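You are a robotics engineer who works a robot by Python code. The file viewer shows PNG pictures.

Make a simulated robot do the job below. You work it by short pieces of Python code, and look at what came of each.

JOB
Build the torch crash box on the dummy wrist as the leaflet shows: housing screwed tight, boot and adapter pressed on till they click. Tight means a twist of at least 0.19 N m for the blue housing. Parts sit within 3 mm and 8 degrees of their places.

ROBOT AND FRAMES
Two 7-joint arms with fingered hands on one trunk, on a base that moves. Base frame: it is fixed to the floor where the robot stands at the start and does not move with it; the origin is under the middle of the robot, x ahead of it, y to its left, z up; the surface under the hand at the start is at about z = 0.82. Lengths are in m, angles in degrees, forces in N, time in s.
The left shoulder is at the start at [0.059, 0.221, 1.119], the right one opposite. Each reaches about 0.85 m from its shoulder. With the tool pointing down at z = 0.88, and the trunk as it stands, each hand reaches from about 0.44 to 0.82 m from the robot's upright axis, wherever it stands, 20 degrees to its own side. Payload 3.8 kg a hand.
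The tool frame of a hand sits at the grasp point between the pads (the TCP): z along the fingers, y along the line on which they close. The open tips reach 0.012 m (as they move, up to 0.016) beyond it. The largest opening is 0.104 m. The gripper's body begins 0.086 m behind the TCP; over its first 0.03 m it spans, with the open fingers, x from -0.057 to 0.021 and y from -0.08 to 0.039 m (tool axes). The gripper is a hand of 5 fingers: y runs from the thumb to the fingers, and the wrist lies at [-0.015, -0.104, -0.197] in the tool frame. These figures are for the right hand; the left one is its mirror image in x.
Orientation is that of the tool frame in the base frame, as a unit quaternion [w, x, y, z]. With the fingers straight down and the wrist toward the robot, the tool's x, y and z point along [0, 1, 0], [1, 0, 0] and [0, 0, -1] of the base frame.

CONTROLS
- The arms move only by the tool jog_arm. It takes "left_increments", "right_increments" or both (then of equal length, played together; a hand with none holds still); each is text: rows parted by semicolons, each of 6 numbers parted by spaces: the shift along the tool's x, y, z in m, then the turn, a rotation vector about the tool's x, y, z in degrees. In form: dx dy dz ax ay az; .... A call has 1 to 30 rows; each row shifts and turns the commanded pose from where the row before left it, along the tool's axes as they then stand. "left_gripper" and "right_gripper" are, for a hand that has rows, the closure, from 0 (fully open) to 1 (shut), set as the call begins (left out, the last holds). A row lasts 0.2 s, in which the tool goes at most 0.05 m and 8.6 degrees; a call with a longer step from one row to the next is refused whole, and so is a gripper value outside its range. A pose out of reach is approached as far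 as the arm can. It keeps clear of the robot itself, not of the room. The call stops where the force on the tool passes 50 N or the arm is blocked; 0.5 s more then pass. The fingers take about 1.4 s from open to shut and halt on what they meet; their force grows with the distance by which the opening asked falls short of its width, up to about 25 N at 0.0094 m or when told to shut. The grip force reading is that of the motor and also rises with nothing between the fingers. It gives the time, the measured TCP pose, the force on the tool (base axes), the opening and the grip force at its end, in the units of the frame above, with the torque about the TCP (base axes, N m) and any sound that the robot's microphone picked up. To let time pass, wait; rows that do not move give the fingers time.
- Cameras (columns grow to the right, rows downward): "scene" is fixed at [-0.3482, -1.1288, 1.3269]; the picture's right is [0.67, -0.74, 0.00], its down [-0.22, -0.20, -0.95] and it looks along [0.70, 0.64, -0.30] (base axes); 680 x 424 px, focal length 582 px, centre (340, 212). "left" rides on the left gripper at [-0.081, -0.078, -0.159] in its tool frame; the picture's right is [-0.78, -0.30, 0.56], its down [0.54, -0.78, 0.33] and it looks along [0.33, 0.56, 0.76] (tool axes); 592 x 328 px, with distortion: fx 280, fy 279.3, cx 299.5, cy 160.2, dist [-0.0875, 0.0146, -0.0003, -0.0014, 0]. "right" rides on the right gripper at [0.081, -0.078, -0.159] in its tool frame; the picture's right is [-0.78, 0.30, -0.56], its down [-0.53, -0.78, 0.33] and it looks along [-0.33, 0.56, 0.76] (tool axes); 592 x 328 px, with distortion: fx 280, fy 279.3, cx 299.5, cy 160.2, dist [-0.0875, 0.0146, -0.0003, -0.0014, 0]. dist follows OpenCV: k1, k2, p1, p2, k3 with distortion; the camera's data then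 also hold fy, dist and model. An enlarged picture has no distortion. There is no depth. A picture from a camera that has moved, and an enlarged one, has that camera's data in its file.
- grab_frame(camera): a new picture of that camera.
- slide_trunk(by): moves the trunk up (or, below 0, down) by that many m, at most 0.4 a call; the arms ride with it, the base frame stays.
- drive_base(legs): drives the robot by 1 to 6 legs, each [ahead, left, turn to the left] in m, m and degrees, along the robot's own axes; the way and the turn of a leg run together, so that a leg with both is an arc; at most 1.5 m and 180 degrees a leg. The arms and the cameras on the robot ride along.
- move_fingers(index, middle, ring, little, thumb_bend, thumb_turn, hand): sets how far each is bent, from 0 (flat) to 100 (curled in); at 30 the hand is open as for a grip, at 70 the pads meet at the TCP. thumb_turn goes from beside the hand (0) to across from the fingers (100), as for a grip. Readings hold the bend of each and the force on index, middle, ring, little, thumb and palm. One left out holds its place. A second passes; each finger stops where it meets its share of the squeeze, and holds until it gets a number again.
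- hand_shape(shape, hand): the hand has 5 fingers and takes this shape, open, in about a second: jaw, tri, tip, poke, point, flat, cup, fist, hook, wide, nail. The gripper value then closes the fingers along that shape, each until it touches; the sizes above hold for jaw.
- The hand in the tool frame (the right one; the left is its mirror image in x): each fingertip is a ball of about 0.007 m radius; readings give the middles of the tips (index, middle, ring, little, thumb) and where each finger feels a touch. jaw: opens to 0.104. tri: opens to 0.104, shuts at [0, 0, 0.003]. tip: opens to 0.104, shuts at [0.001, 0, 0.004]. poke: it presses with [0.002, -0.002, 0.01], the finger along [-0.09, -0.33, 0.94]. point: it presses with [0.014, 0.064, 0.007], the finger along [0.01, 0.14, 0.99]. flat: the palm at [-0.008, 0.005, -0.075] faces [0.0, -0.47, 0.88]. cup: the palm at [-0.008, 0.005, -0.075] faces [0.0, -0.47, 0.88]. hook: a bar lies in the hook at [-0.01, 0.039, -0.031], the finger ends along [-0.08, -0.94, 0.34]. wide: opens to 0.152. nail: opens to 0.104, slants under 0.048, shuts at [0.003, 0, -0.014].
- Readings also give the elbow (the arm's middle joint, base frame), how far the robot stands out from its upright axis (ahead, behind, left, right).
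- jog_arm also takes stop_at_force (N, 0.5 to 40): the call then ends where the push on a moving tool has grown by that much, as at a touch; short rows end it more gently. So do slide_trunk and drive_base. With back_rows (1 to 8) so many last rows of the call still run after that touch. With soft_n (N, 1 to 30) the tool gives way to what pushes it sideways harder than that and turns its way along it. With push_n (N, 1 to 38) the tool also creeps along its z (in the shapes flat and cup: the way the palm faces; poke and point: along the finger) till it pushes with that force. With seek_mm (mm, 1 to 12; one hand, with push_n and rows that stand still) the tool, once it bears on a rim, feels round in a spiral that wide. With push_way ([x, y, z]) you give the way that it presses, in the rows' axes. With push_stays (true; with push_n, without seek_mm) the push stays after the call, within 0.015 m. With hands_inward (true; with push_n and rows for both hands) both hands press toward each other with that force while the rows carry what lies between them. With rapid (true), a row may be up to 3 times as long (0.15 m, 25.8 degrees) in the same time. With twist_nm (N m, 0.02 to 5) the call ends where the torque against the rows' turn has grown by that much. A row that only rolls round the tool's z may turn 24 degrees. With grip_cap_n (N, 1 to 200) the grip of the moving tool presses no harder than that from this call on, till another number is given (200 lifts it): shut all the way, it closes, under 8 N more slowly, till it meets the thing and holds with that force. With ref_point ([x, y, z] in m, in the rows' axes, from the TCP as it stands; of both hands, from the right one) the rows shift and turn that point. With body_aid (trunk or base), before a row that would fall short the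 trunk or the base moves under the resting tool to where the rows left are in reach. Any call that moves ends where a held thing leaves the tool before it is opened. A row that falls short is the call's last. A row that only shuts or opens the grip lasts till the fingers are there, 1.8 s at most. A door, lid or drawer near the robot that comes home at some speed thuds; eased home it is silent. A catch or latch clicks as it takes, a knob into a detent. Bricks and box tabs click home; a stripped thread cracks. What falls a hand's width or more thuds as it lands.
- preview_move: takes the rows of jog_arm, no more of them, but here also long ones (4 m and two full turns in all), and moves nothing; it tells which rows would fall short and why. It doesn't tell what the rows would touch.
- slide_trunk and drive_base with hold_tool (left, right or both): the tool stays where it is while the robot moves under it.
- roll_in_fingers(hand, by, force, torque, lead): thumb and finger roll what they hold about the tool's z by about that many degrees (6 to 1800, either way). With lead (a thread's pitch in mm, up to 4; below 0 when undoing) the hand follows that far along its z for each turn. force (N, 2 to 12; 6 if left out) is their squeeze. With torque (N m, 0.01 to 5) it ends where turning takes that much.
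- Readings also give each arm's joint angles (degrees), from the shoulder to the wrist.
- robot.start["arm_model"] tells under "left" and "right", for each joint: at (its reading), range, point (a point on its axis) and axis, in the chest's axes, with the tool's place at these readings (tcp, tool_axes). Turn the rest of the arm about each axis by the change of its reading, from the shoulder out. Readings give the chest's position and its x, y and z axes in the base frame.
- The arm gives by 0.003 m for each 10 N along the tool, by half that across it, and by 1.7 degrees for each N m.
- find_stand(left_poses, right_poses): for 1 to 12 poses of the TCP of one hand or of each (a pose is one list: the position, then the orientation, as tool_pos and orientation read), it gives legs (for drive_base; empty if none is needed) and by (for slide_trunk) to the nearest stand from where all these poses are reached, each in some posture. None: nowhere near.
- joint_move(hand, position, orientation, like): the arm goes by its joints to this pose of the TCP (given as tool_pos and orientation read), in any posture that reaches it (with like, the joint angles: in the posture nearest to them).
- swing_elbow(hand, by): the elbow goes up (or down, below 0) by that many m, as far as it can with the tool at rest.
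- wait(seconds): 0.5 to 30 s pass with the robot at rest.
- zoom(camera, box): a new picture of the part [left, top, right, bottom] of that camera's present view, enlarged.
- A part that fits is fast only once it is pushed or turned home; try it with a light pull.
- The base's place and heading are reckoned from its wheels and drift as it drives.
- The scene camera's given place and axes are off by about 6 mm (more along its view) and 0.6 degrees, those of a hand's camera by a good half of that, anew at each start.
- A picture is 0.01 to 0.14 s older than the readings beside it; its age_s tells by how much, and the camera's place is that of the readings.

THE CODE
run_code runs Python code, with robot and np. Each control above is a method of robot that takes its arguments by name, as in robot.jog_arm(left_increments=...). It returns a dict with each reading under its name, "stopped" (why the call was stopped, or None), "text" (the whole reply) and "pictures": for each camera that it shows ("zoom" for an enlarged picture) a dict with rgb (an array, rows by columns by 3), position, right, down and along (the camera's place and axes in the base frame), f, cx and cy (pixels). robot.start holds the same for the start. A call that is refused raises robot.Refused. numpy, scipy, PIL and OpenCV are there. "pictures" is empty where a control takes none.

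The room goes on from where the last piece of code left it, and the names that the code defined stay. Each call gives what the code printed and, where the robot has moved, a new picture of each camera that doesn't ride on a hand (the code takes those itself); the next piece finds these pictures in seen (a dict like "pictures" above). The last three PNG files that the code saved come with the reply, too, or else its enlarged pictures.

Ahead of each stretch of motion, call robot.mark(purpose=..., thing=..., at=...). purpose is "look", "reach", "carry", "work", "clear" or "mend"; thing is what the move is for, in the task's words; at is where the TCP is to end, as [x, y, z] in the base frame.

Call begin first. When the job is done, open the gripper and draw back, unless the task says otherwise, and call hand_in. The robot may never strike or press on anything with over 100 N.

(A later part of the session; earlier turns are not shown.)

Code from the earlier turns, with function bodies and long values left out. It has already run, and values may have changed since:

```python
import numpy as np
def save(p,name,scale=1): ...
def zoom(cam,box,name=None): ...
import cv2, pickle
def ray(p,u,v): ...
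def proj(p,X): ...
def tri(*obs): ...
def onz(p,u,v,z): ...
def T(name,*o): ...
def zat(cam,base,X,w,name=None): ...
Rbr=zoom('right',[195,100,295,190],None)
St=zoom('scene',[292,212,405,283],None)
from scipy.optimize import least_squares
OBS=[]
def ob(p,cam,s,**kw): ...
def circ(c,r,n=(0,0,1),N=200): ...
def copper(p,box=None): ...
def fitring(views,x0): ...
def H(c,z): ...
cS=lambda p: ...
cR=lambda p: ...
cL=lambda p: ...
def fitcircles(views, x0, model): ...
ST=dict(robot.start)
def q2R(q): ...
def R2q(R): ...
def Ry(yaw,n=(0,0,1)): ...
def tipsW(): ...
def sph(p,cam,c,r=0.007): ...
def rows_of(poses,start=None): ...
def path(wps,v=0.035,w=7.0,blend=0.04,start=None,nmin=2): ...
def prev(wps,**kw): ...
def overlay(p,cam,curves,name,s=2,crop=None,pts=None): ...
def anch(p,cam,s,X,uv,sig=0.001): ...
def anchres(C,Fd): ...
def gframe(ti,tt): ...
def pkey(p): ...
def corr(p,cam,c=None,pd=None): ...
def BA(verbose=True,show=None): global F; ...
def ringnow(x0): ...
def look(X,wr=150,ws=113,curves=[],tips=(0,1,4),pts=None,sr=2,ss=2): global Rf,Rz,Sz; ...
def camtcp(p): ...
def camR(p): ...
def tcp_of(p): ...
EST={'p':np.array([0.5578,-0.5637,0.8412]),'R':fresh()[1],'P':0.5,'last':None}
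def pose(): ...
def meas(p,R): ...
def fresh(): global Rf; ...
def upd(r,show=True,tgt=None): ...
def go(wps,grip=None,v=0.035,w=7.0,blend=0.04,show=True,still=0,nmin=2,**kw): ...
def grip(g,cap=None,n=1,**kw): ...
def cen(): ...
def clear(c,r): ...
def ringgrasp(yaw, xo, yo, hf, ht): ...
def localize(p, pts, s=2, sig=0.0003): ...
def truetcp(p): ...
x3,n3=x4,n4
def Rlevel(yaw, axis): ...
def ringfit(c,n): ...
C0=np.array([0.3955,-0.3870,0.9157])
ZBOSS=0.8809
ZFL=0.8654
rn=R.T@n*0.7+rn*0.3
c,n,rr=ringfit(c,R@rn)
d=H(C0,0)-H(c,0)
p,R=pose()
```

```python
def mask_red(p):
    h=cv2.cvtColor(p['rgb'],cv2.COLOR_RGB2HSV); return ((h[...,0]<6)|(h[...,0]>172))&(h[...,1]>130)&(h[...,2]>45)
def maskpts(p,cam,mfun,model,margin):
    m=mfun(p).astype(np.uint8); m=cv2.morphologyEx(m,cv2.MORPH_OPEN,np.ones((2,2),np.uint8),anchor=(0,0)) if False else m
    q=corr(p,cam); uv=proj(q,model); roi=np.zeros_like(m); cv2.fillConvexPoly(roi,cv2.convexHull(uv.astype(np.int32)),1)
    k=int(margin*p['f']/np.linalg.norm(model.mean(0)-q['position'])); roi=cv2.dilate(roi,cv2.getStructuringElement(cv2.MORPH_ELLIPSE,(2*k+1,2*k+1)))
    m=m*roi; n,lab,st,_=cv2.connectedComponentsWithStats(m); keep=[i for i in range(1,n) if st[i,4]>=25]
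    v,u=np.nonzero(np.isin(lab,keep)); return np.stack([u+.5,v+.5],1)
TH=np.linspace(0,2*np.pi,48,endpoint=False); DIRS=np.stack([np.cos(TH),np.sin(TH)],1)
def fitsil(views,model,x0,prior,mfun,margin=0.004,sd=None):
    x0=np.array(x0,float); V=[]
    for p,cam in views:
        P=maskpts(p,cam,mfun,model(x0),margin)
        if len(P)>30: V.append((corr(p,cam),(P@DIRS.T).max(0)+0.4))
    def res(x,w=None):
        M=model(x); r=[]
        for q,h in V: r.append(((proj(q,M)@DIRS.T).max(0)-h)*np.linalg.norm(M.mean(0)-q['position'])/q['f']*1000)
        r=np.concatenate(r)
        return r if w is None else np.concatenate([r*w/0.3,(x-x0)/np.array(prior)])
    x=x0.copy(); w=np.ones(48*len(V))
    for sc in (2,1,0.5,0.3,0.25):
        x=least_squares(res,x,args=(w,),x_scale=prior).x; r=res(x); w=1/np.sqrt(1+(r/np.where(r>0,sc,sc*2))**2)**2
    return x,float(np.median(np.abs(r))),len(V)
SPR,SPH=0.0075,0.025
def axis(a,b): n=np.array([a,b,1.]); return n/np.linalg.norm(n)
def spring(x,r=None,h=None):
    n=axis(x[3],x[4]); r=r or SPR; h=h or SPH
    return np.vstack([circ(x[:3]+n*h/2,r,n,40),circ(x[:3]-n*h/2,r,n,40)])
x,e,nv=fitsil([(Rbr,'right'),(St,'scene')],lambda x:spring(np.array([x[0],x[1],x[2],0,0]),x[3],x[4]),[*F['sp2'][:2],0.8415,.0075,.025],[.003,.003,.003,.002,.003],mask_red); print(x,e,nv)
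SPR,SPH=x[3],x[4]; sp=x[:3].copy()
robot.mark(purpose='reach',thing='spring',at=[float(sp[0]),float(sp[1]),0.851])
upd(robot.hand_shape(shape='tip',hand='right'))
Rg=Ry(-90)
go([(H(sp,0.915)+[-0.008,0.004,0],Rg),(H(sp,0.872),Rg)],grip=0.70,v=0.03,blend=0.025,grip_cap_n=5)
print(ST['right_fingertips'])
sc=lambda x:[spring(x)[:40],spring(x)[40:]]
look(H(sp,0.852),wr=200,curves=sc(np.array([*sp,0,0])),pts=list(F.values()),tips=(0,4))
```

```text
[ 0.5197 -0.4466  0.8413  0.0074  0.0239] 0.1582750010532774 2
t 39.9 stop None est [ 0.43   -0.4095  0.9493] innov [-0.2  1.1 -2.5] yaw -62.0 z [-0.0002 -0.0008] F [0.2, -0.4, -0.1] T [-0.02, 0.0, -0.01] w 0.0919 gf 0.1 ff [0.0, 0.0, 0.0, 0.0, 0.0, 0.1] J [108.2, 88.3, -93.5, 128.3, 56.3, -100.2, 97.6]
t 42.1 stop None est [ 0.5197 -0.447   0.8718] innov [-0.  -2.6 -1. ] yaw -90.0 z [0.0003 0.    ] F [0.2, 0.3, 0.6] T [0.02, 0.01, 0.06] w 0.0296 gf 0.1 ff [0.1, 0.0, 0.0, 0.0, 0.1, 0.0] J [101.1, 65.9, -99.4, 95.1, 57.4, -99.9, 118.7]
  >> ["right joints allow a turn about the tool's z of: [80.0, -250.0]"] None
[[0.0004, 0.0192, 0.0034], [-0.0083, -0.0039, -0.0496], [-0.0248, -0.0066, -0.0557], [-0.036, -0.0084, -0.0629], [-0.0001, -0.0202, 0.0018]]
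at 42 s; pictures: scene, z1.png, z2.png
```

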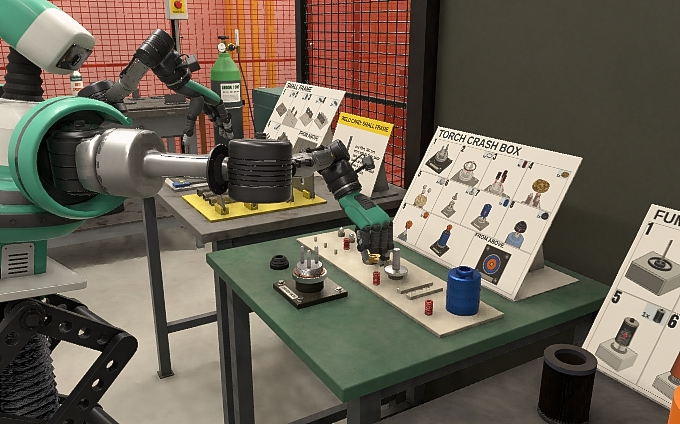

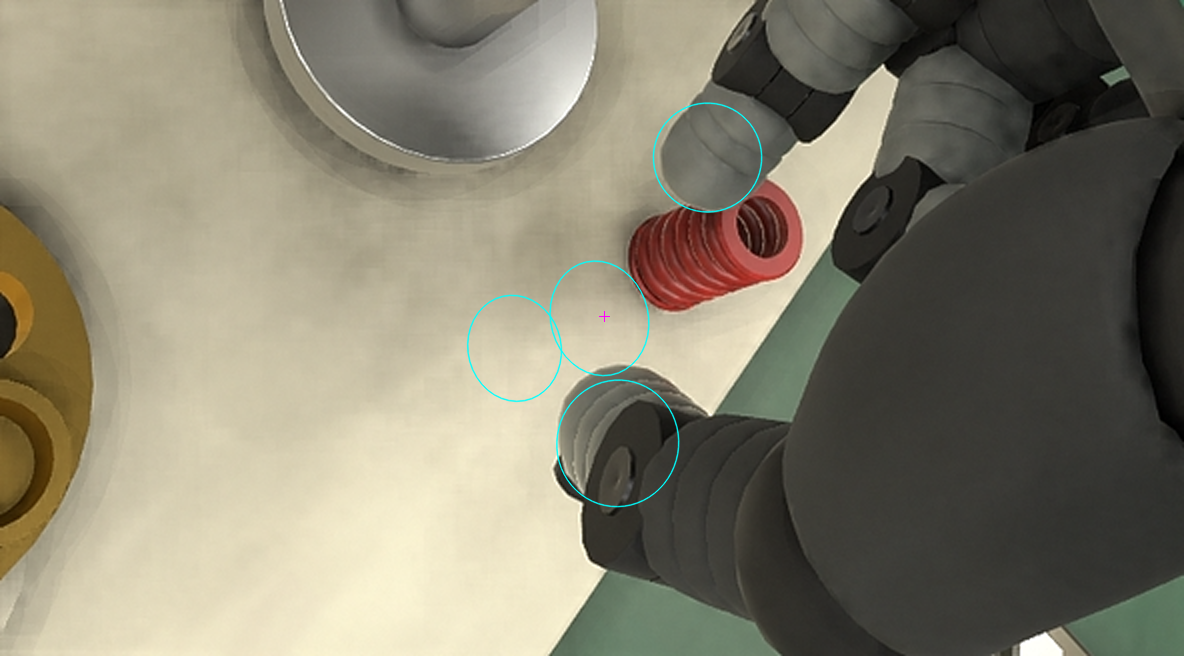

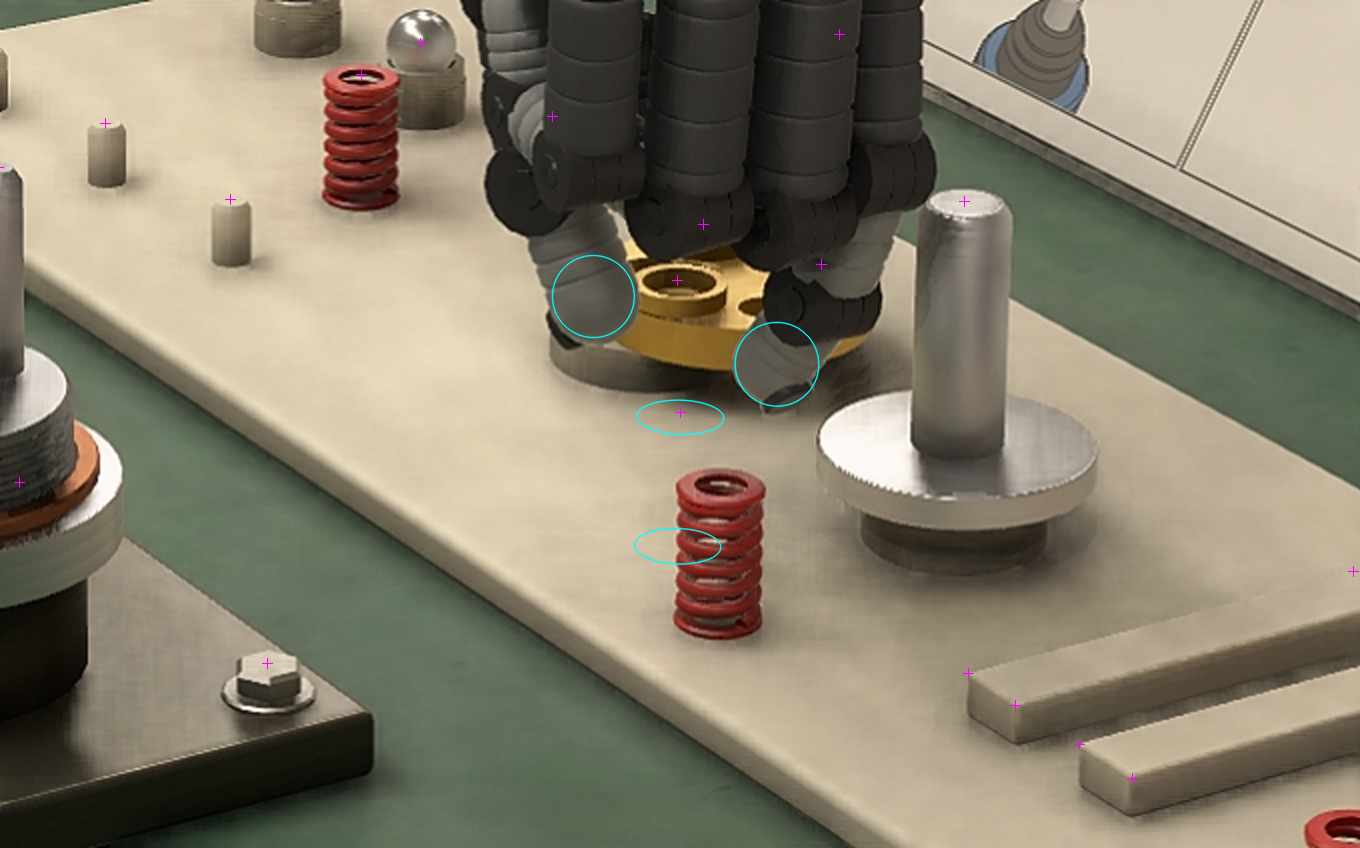

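```python
g=onz(cS(Sz),720/2,485/2,0.854); print(g)
def fitspring(c,n=(0,0,1),views=None,free=False,margin=0.004,pz=None):
    views=views or [(Rz,'right'),(Sz,'scene')]
    x,e,nv=fitsil(views,spring,[*c,n[0]/n[2],n[1]/n[2]],[.003,.003,pz or .003]+([.1,.1] if free else [.001,.001]),mask_red,margin)
    print('spring',x,'err %.2f'%e,nv); return x
xs=fitspring(H(g,0.8413),margin=0.005)
overlay(Rz,'right',sc(xs),'z1.png')
Sall=zoom('scene',[290,215,490,340]); overlay(Sall,'scene',[circ(x3[:3]*0+H(C0,ZFL),0.0336)],'z2.png',pts=list(F.values()))
overlay(Rf,'right',[],'z3.png',pts=list(F.values()));
```

```text
[ 0.5004 -0.4705  0.854 ]
spring [ 0.501  -0.4703  0.8411 -0.      0.0001] err 0.12 2
at 42 s; pictures: z1.png, z2.png, z3.png
```

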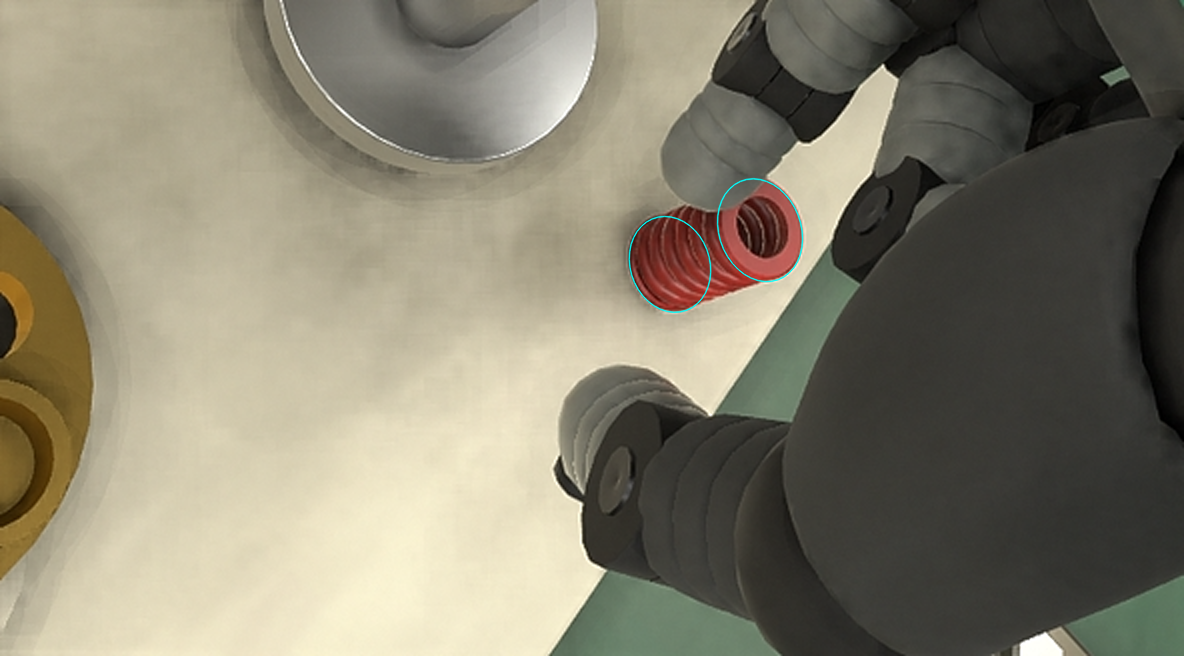

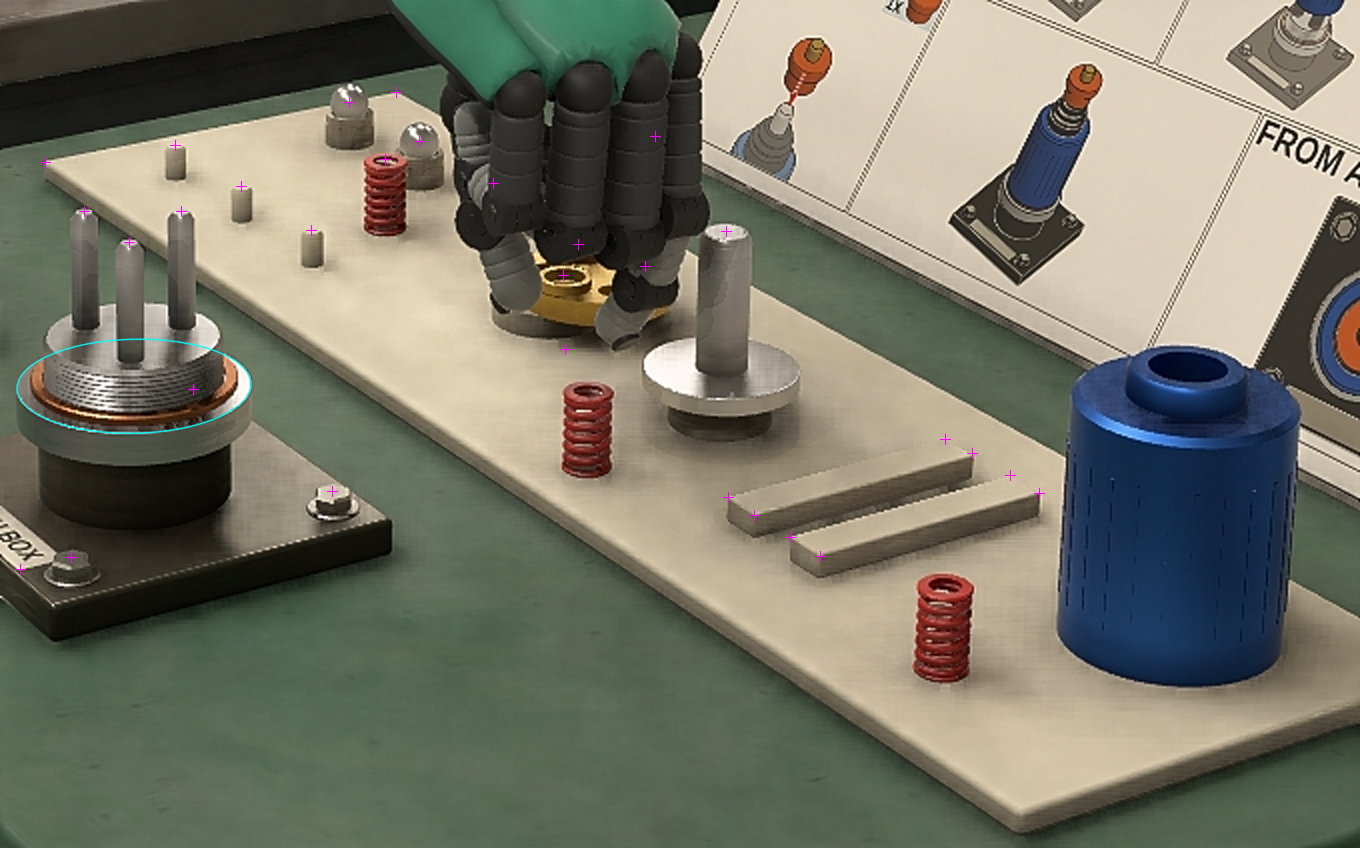

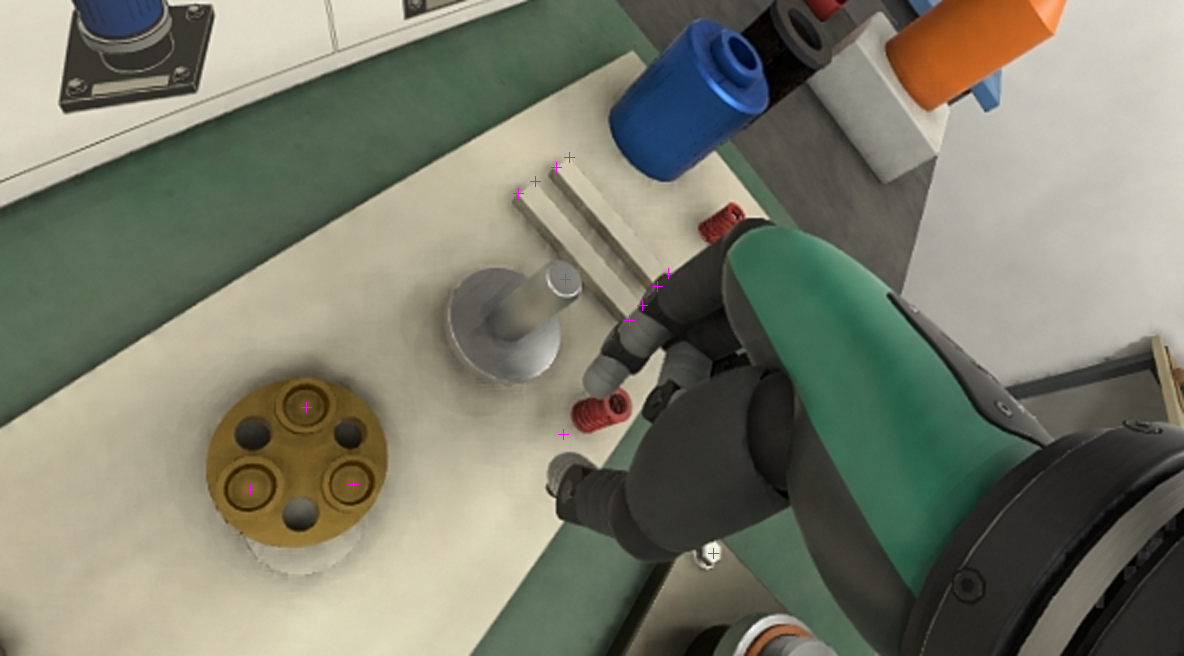

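```python
R8=Rf; R8b=zat('right',cR(Rf),(F['cupA']+F['cupB']+F['cupC'])/3,190); R8c=zat('right',cR(Rf),F['barE'],190)
OBS[:]=OBS  # old sp2 observations stay valid for their own time
robot.mark(purpose='reach',thing='spring',at=[0.501,-0.470,0.849])
PIN=np.array([0.0003,-0.0002,0.003])
Rg=Ry(-70); pg=H(xs,0.846)-Rg@PIN
go([(pg+[0,0,0.022],Rg),(pg,Rg)],v=0.015,blend=0.006)
look(H(xs,0.846),wr=170,curves=sc(xs),tips=(0,4))
x=fitspring(xs[:3],pz=0.0003); p,R=tcp_of(Rz); print('in tool',R.T@(H(x,0.846)-p), 'est',pose()[1].T@(H(x,0.846)-pose()[0]))
```

```text
t 43.9 stop None est [ 0.501  -0.4702  0.849 ] innov [0.8 2.4 0. ] yaw -70.0 z [0.0003 0.0004] F [0.5, -0.7, 0.7] T [-0.01, 0.01, 0.01] w 0.0318 gf 0.1 ff [0.0, 0.0, 0.1, 0.0, 0.0, 0.1] J [98.6, 77.3, -100.4, 104.6, 50.1, -85.5, 103.0]
  >> ["right joints allow a turn about the tool's z of: [100.0, -230.0]"] None
spring [ 0.5003 -0.4701  0.8412 -0.     -0.0002] err 0.15 2
in tool [-0.0018  0.0013  0.004 ] est [-0.0008 -0.      0.0032]
at 44 s; pictures: scene, z1.png, z2.png
```

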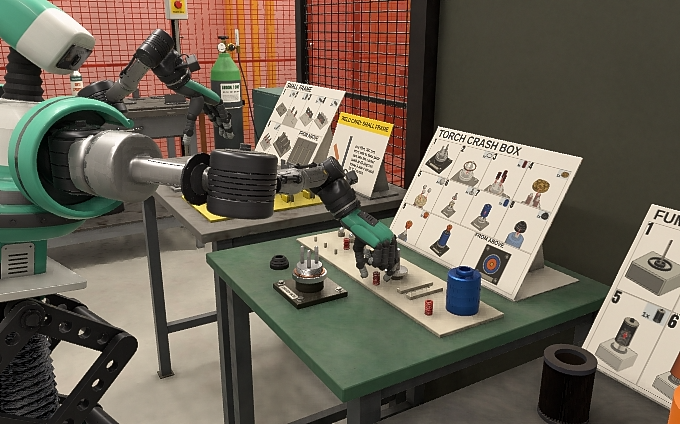

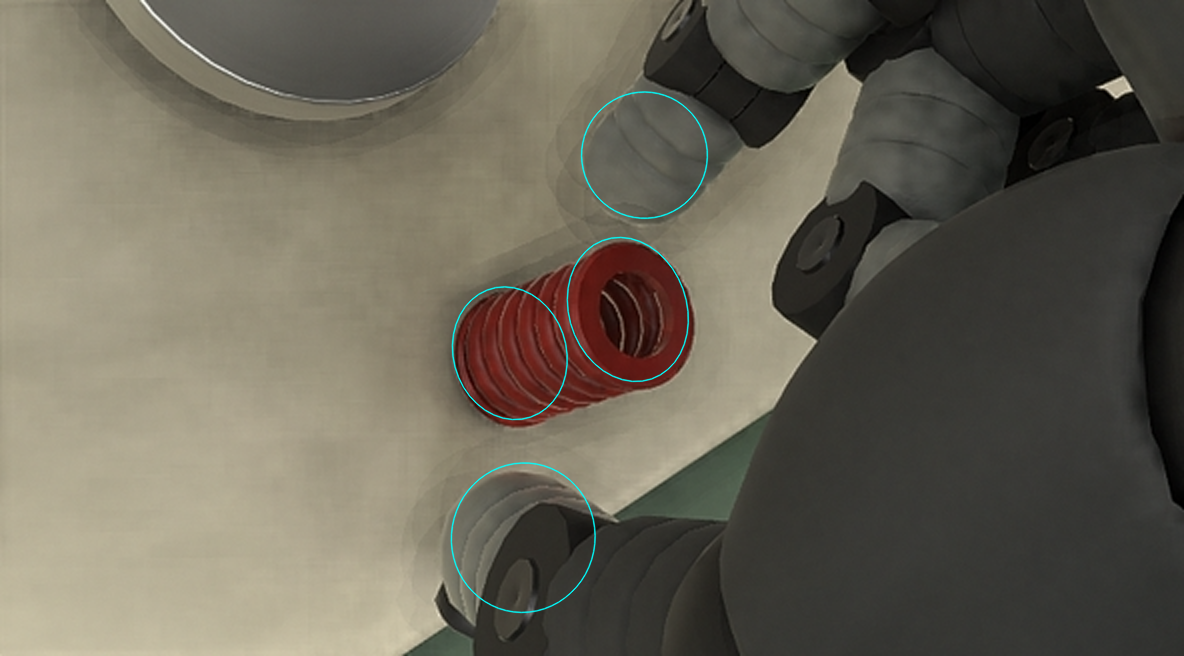

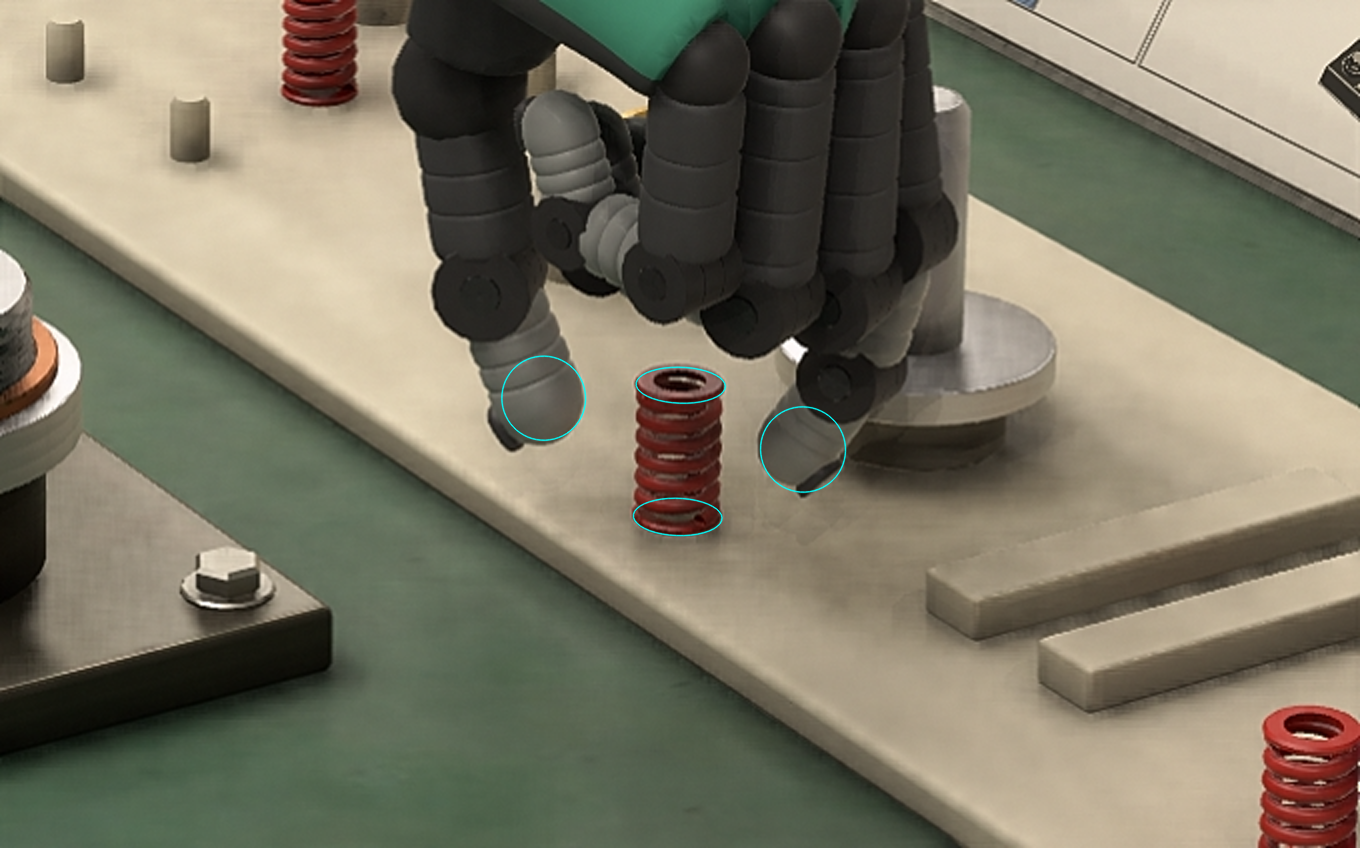

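```python
p,R=pose()
go([(p+R@np.array([-0.0013,0.0007,0]),R)],grip=0.76)
grip(1.0,cap=5)
look(H(xs,0.846),wr=170,curves=sc(xs),tips=(0,4))
x=fitspring(xs[:3],free=True); p,R=tcp_of(Rz); print('in tool',R.T@(x[:3]-p), R.T@axis(x[3],x[4]))
```

```text
t 45.5 stop None est [ 0.5001 -0.4708  0.8491] innov [ 0.3  0.8 -0.1] yaw -70.0 z [0.0012 0.0012] F [0.6, 0.4, -0.2] T [0.02, -0.01, -0.03] w 0.0231 gf 0.2 ff [0.1, 0.1, 0.0, 0.1, 0.1, 0.1] J [98.7, 77.6, -100.3, 104.7, 50.1, -85.4, 102.8]
  >> ["right joints allow a turn about the tool's z of: [100.0, -230.0]"] None
t 46.7 stop None est [ 0.5003 -0.4707  0.8492] innov [ 0.   0.4 -0.4] yaw -70.0 z [0.0016 0.0017] F [0.6, 0.1, -0.6] T [0.01, -0.01, -0.02] w 0.0101 gf 4.7 ff [4.5, 0.0, 0.0, 0.1, 4.5, 0.1] J [98.7, 77.6, -100.3, 104.7, 50.1, -85.4, 102.8]
  >> ["right joints allow a turn about the tool's z of: [100.0, -230.0]"] [[0.0012, 0.0058, 0.004], None, None, None, [0.0001, -0.0087, 0.0033]]
  tips [[0.0006, 0.0093, 0.0047], [-0.0085, -0.0032, -0.05], [0.0, -0.0148, 0.003]]
spring [ 0.5001 -0.4688  0.8401 -0.0231 -0.0206] err 0.09 2
in tool [-0.0003 -0.0016  0.0097] [-0.0241  0.0086 -0.9997]
at 47 s; pictures: scene, z1.png, z2.png
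```

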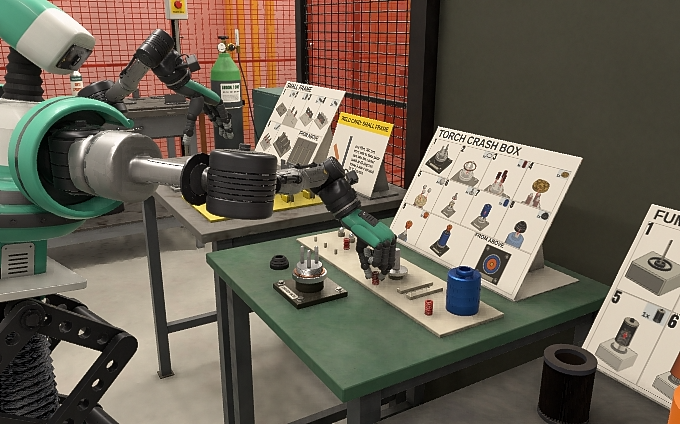

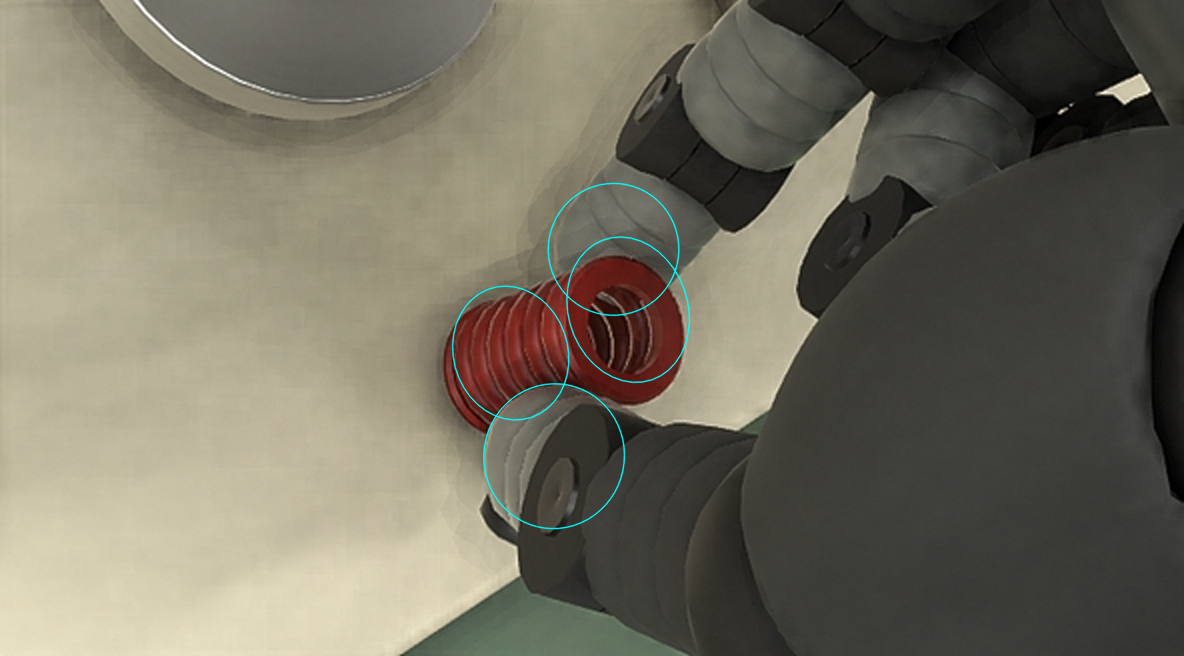

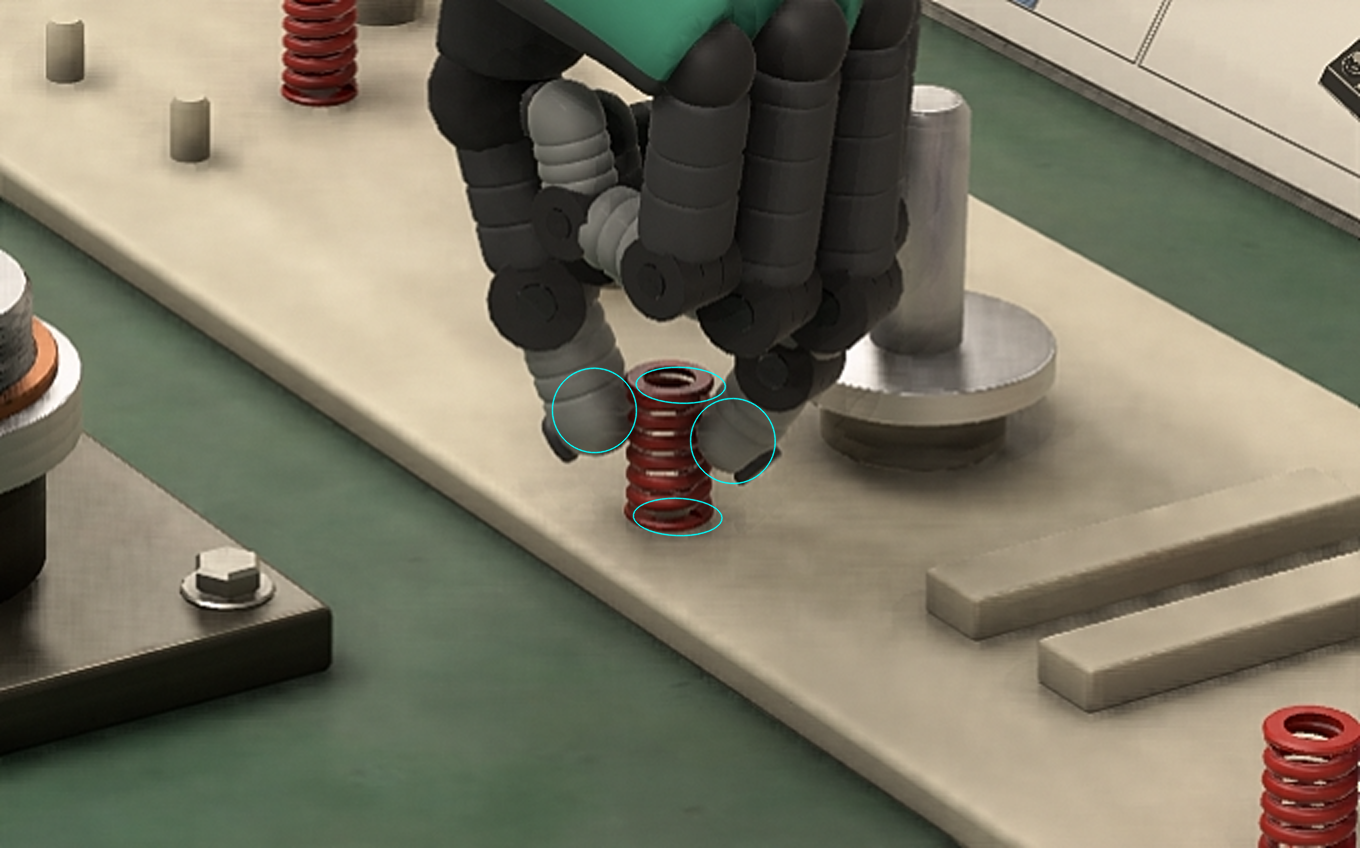

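```python
so=np.array([-0.0003,-0.0016,0.009]); sn=np.array([0,0,-1.])
def carry_spring(pin,yaw,so,sn):
    p,R=pose(); Rp=Rlevel(yaw,sn); pp=H(F[pin],0.9157+0.004+SPH/2)-Rp@so
    robot.mark(purpose='carry',thing='spring',at=[float(F[pin][0]),float(F[pin][1]),0.91])
    d=(p-pp); d[2]=0; d/=np.linalg.norm(d)
    go([(p+[0,0,0.05],R),(pp+d*0.045+[0,0,0.014],None if False else Ry(yaw+0.25*(np.degrees(np.arctan2(R[1,1],R[0,1]))-yaw))),(pp+[0,0,0.010],Rp),(pp,Rp)],v=0.03,blend=0.025)
def view_spring(pin,so,sn):
    p,R=pose(); c=p+R@so; n=R@sn
    look(H(F[pin],0.922),wr=170,curves=sc(np.array([*c,n[0]/n[2],n[1]/n[2]])),tips=(),pts=[F[k] for k in('pinA','pinB','pinC','boltR','boltF','boltL','boltN')])
    return c,n
carry_spring('pinB',-17,so,sn); c,n=view_spring('pinB',so,sn)
```

```text
t 49.8 stop None est [ 0.4125 -0.3918  0.9408] innov [1.  0.6 1.1] yaw -17.0 z [-0.0009  0.0001] F [-0.1, 0.2, -0.3] T [0.02, 0.0, -0.01] w 0.0068 gf 5.0 ff [5.5, 0.0, 0.0, 0.0, 5.5, 0.0] J [107.6, 105.5, -91.9, 134.9, 64.9, -70.3, 50.2]
  >> ["right joints allow a turn about the tool's z of: [120.0, -210.0]"] [[0.0023, 0.0061, 0.004], None, None, None, [0.0013, -0.0084, 0.0032]]
at 50 s; pictures: scene, z1.png, z2.png
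```

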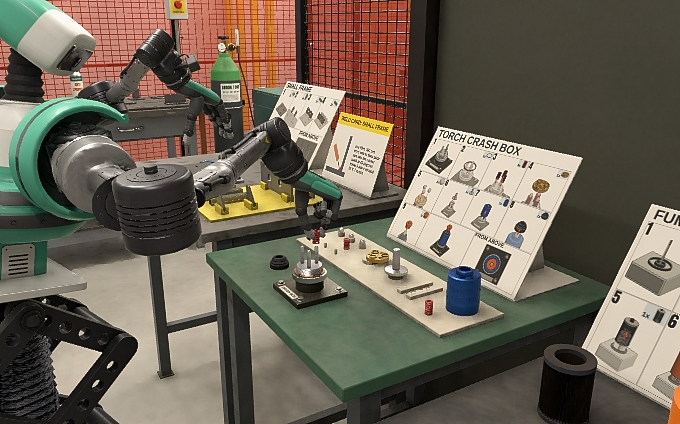

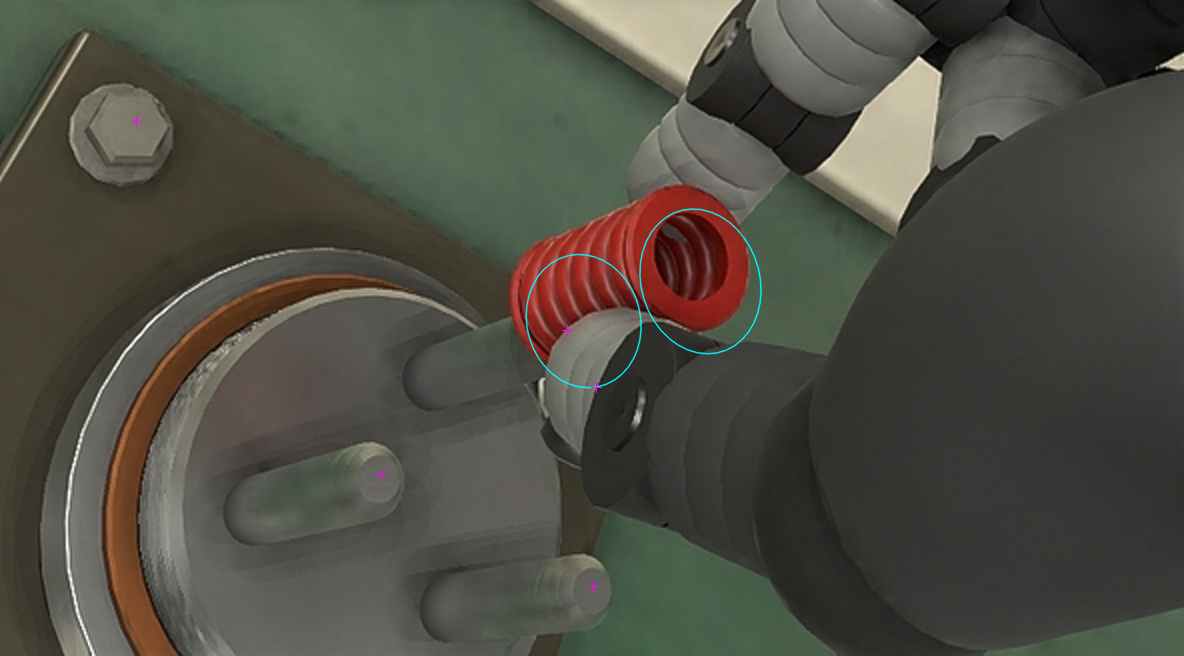

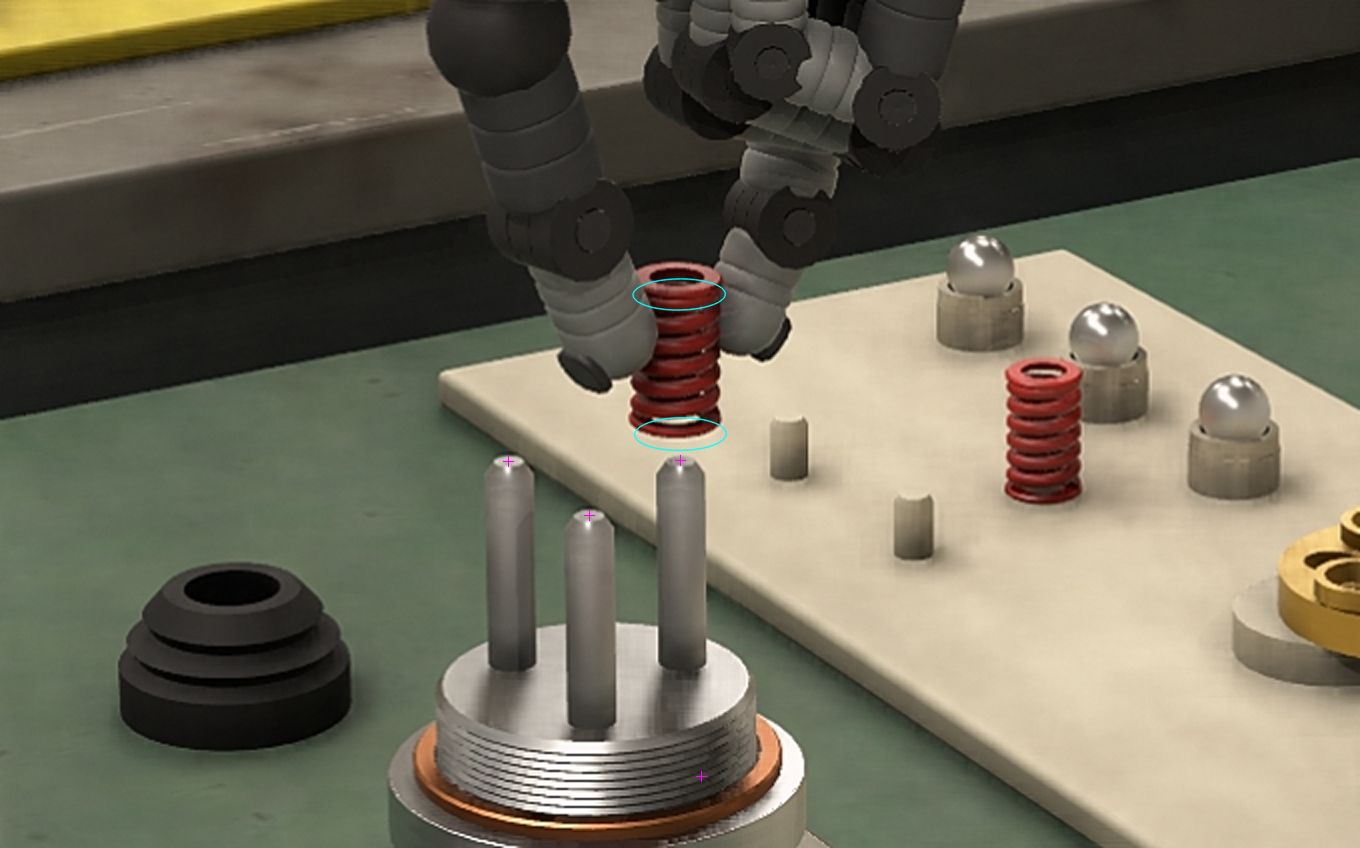

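```python
ob(Rz,'right',2,pinA=(379,479),pinC=(591,590),boltF=(128,128))
BA(show=['pinA','pinB','pinC'])
def meas_spring(c,n):
    x=fitspring(c,n,free=True,margin=0.005); p,R=truetcp(Rz); n=axis(x[3],x[4])
    overlay(Rz,'right',sc(x),'z1.png',pts=[F[k] for k in('pinA','pinB','pinC','boltR','boltF','boltL','boltN')]); overlay(Sz,'scene',sc(x),'z2.png')
    print('bottom',x[:3]-n*SPH/2,'tcp',p,'est',pose()[0],'in tool',R.T@(x[:3]-p),R.T@n)
    EST['p'],EST['R']=p,R; EST['P']=0.1
    return R.T@(x[:3]-p),R.T@n
so,sn=meas_spring(c,n)
```

```text
cost 42.8 338
scene [2.2 2.3 1.7] [-0.13  0.58  0.05] sd [2.4 2.1 2.1]
right [ 1.1 -0.4 -4.3] [0.03 0.1  0.15] sd [0.7 0.7 0.8]
 pose [ 3261 -3663 12368] [0.1 0.4 0.1] [ 0.09  0.04 -0.01]
 pose [ 3505 -1173 12398] [ 0.   0.1 -0. ] [ 0.03 -0.03 -0.02]
 pose [ 3625 -2909 11010] [ 0.2 -0.2  0.1] [-0.05 -0.13 -0.06]
 pose [ 4612 -2954 10844] [-0.2 -1.1  0.4] [0.01 0.08 0.03]
 pose [ 6133 -4222  9851] [ 0.2 -0.2  0.2] [-0.03 -0.04  0.03]
 pose [ 6183 -4126 10652] [-0.7  0.6 -0.8] [ 0.05  0.01 -0.02]
 pose [ 6512 -4608 10661] [-0.4  0.   0.1] [ 0.01  0.03 -0.  ]
 pose [ 6899 -5213  9989] [ 0.1 -0.  -0.1] [-0.   -0.   -0.01]
 pose [ 6942 -5177  9954] [ 0.4  0.  -0.2] [-0.   -0.01  0.  ]
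pinA [ 0.3918 -0.3714  0.9158] [0.5 0.6 0.6]
pinB [ 0.4106 -0.3917  0.9157] [0.5 0.5 0.6]
pinC [ 0.3836 -0.3978  0.9157] [0.5 0.5 0.6]
[('left', 'ball1', array([-0.26,  0.6 ])), ('left', 'trayB', array([-0.07, -1.09])), ('right', 'cupA', array([ 0.51, -0.13]))]
spring [ 0.4129 -0.3891  0.9332  0.0279 -0.0336] err 0.12 2
bottom [ 0.4125 -0.3887  0.9212] tcp [ 0.414  -0.3906  0.9424] est [ 0.4127 -0.3916  0.941 ] in tool [ 0.0011 -0.0015  0.0093] [-0.0235  0.0339 -0.9991]
at 50 s; pictures: z1.png, z2.png
```

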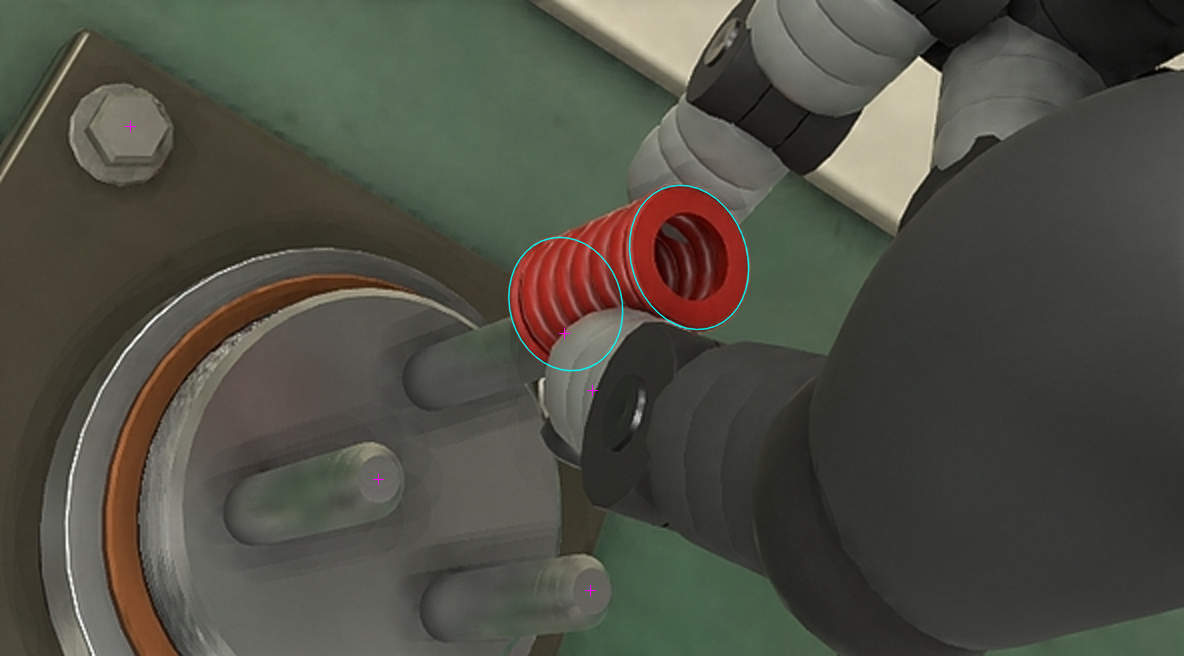

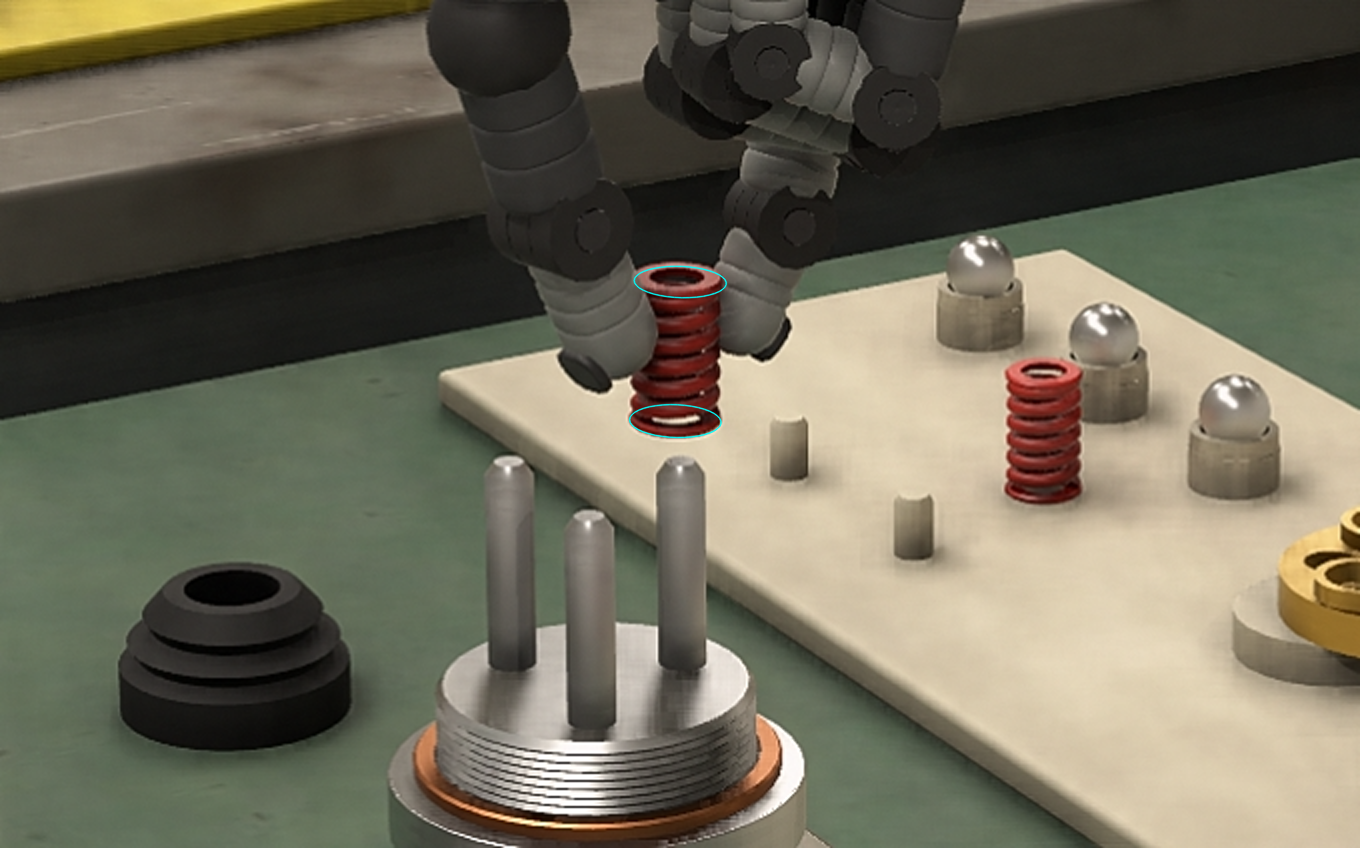

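```python
def insert_spring(pin,yaw,so,sn,zb):
    s2=sn*0.6+np.array([0,0,-1.])*0.4; s2/=np.linalg.norm(s2); b=so-sn*SPH/2
    Rp=Rlevel(yaw,s2)
    return go([(H(F[pin],0.9195)-Rp@b,Rp),(H(F[pin],0.914)-Rp@b,Rp),(H(F[pin],zb)-Rp@b,Rp)],v=0.0035,blend=0.001,stop_at_force=4)
insert_spring('pinB',-17,so,sn,ZBOSS+0.007)
look(H(F['pinB'],0.90),wr=170,tips=())
```

```text
t 52.7 stop None est [ 0.4115 -0.3935  0.9089] innov [-1.  -1.7 -1. ] yaw -17.0 z [ 0.0154 -0.0198] F [0.5, 0.3, -0.6] T [0.04, -0.01, 0.0] w 0.0077 gf 5.3 ff [6.1, 0.0, 0.1, 0.0, 5.6, 0.0] J [107.6, 107.2, -99.9, 136.3, 56.3, -65.1, 53.0]
  >> ["right joints allow a turn about the tool's z of: [120.0, -220.0]"] [[0.002, 0.0063, 0.0049], None, None, None, [0.0003, -0.0082, 0.003]]
at 53 s; pictures: scene, z1.png, z2.png
```

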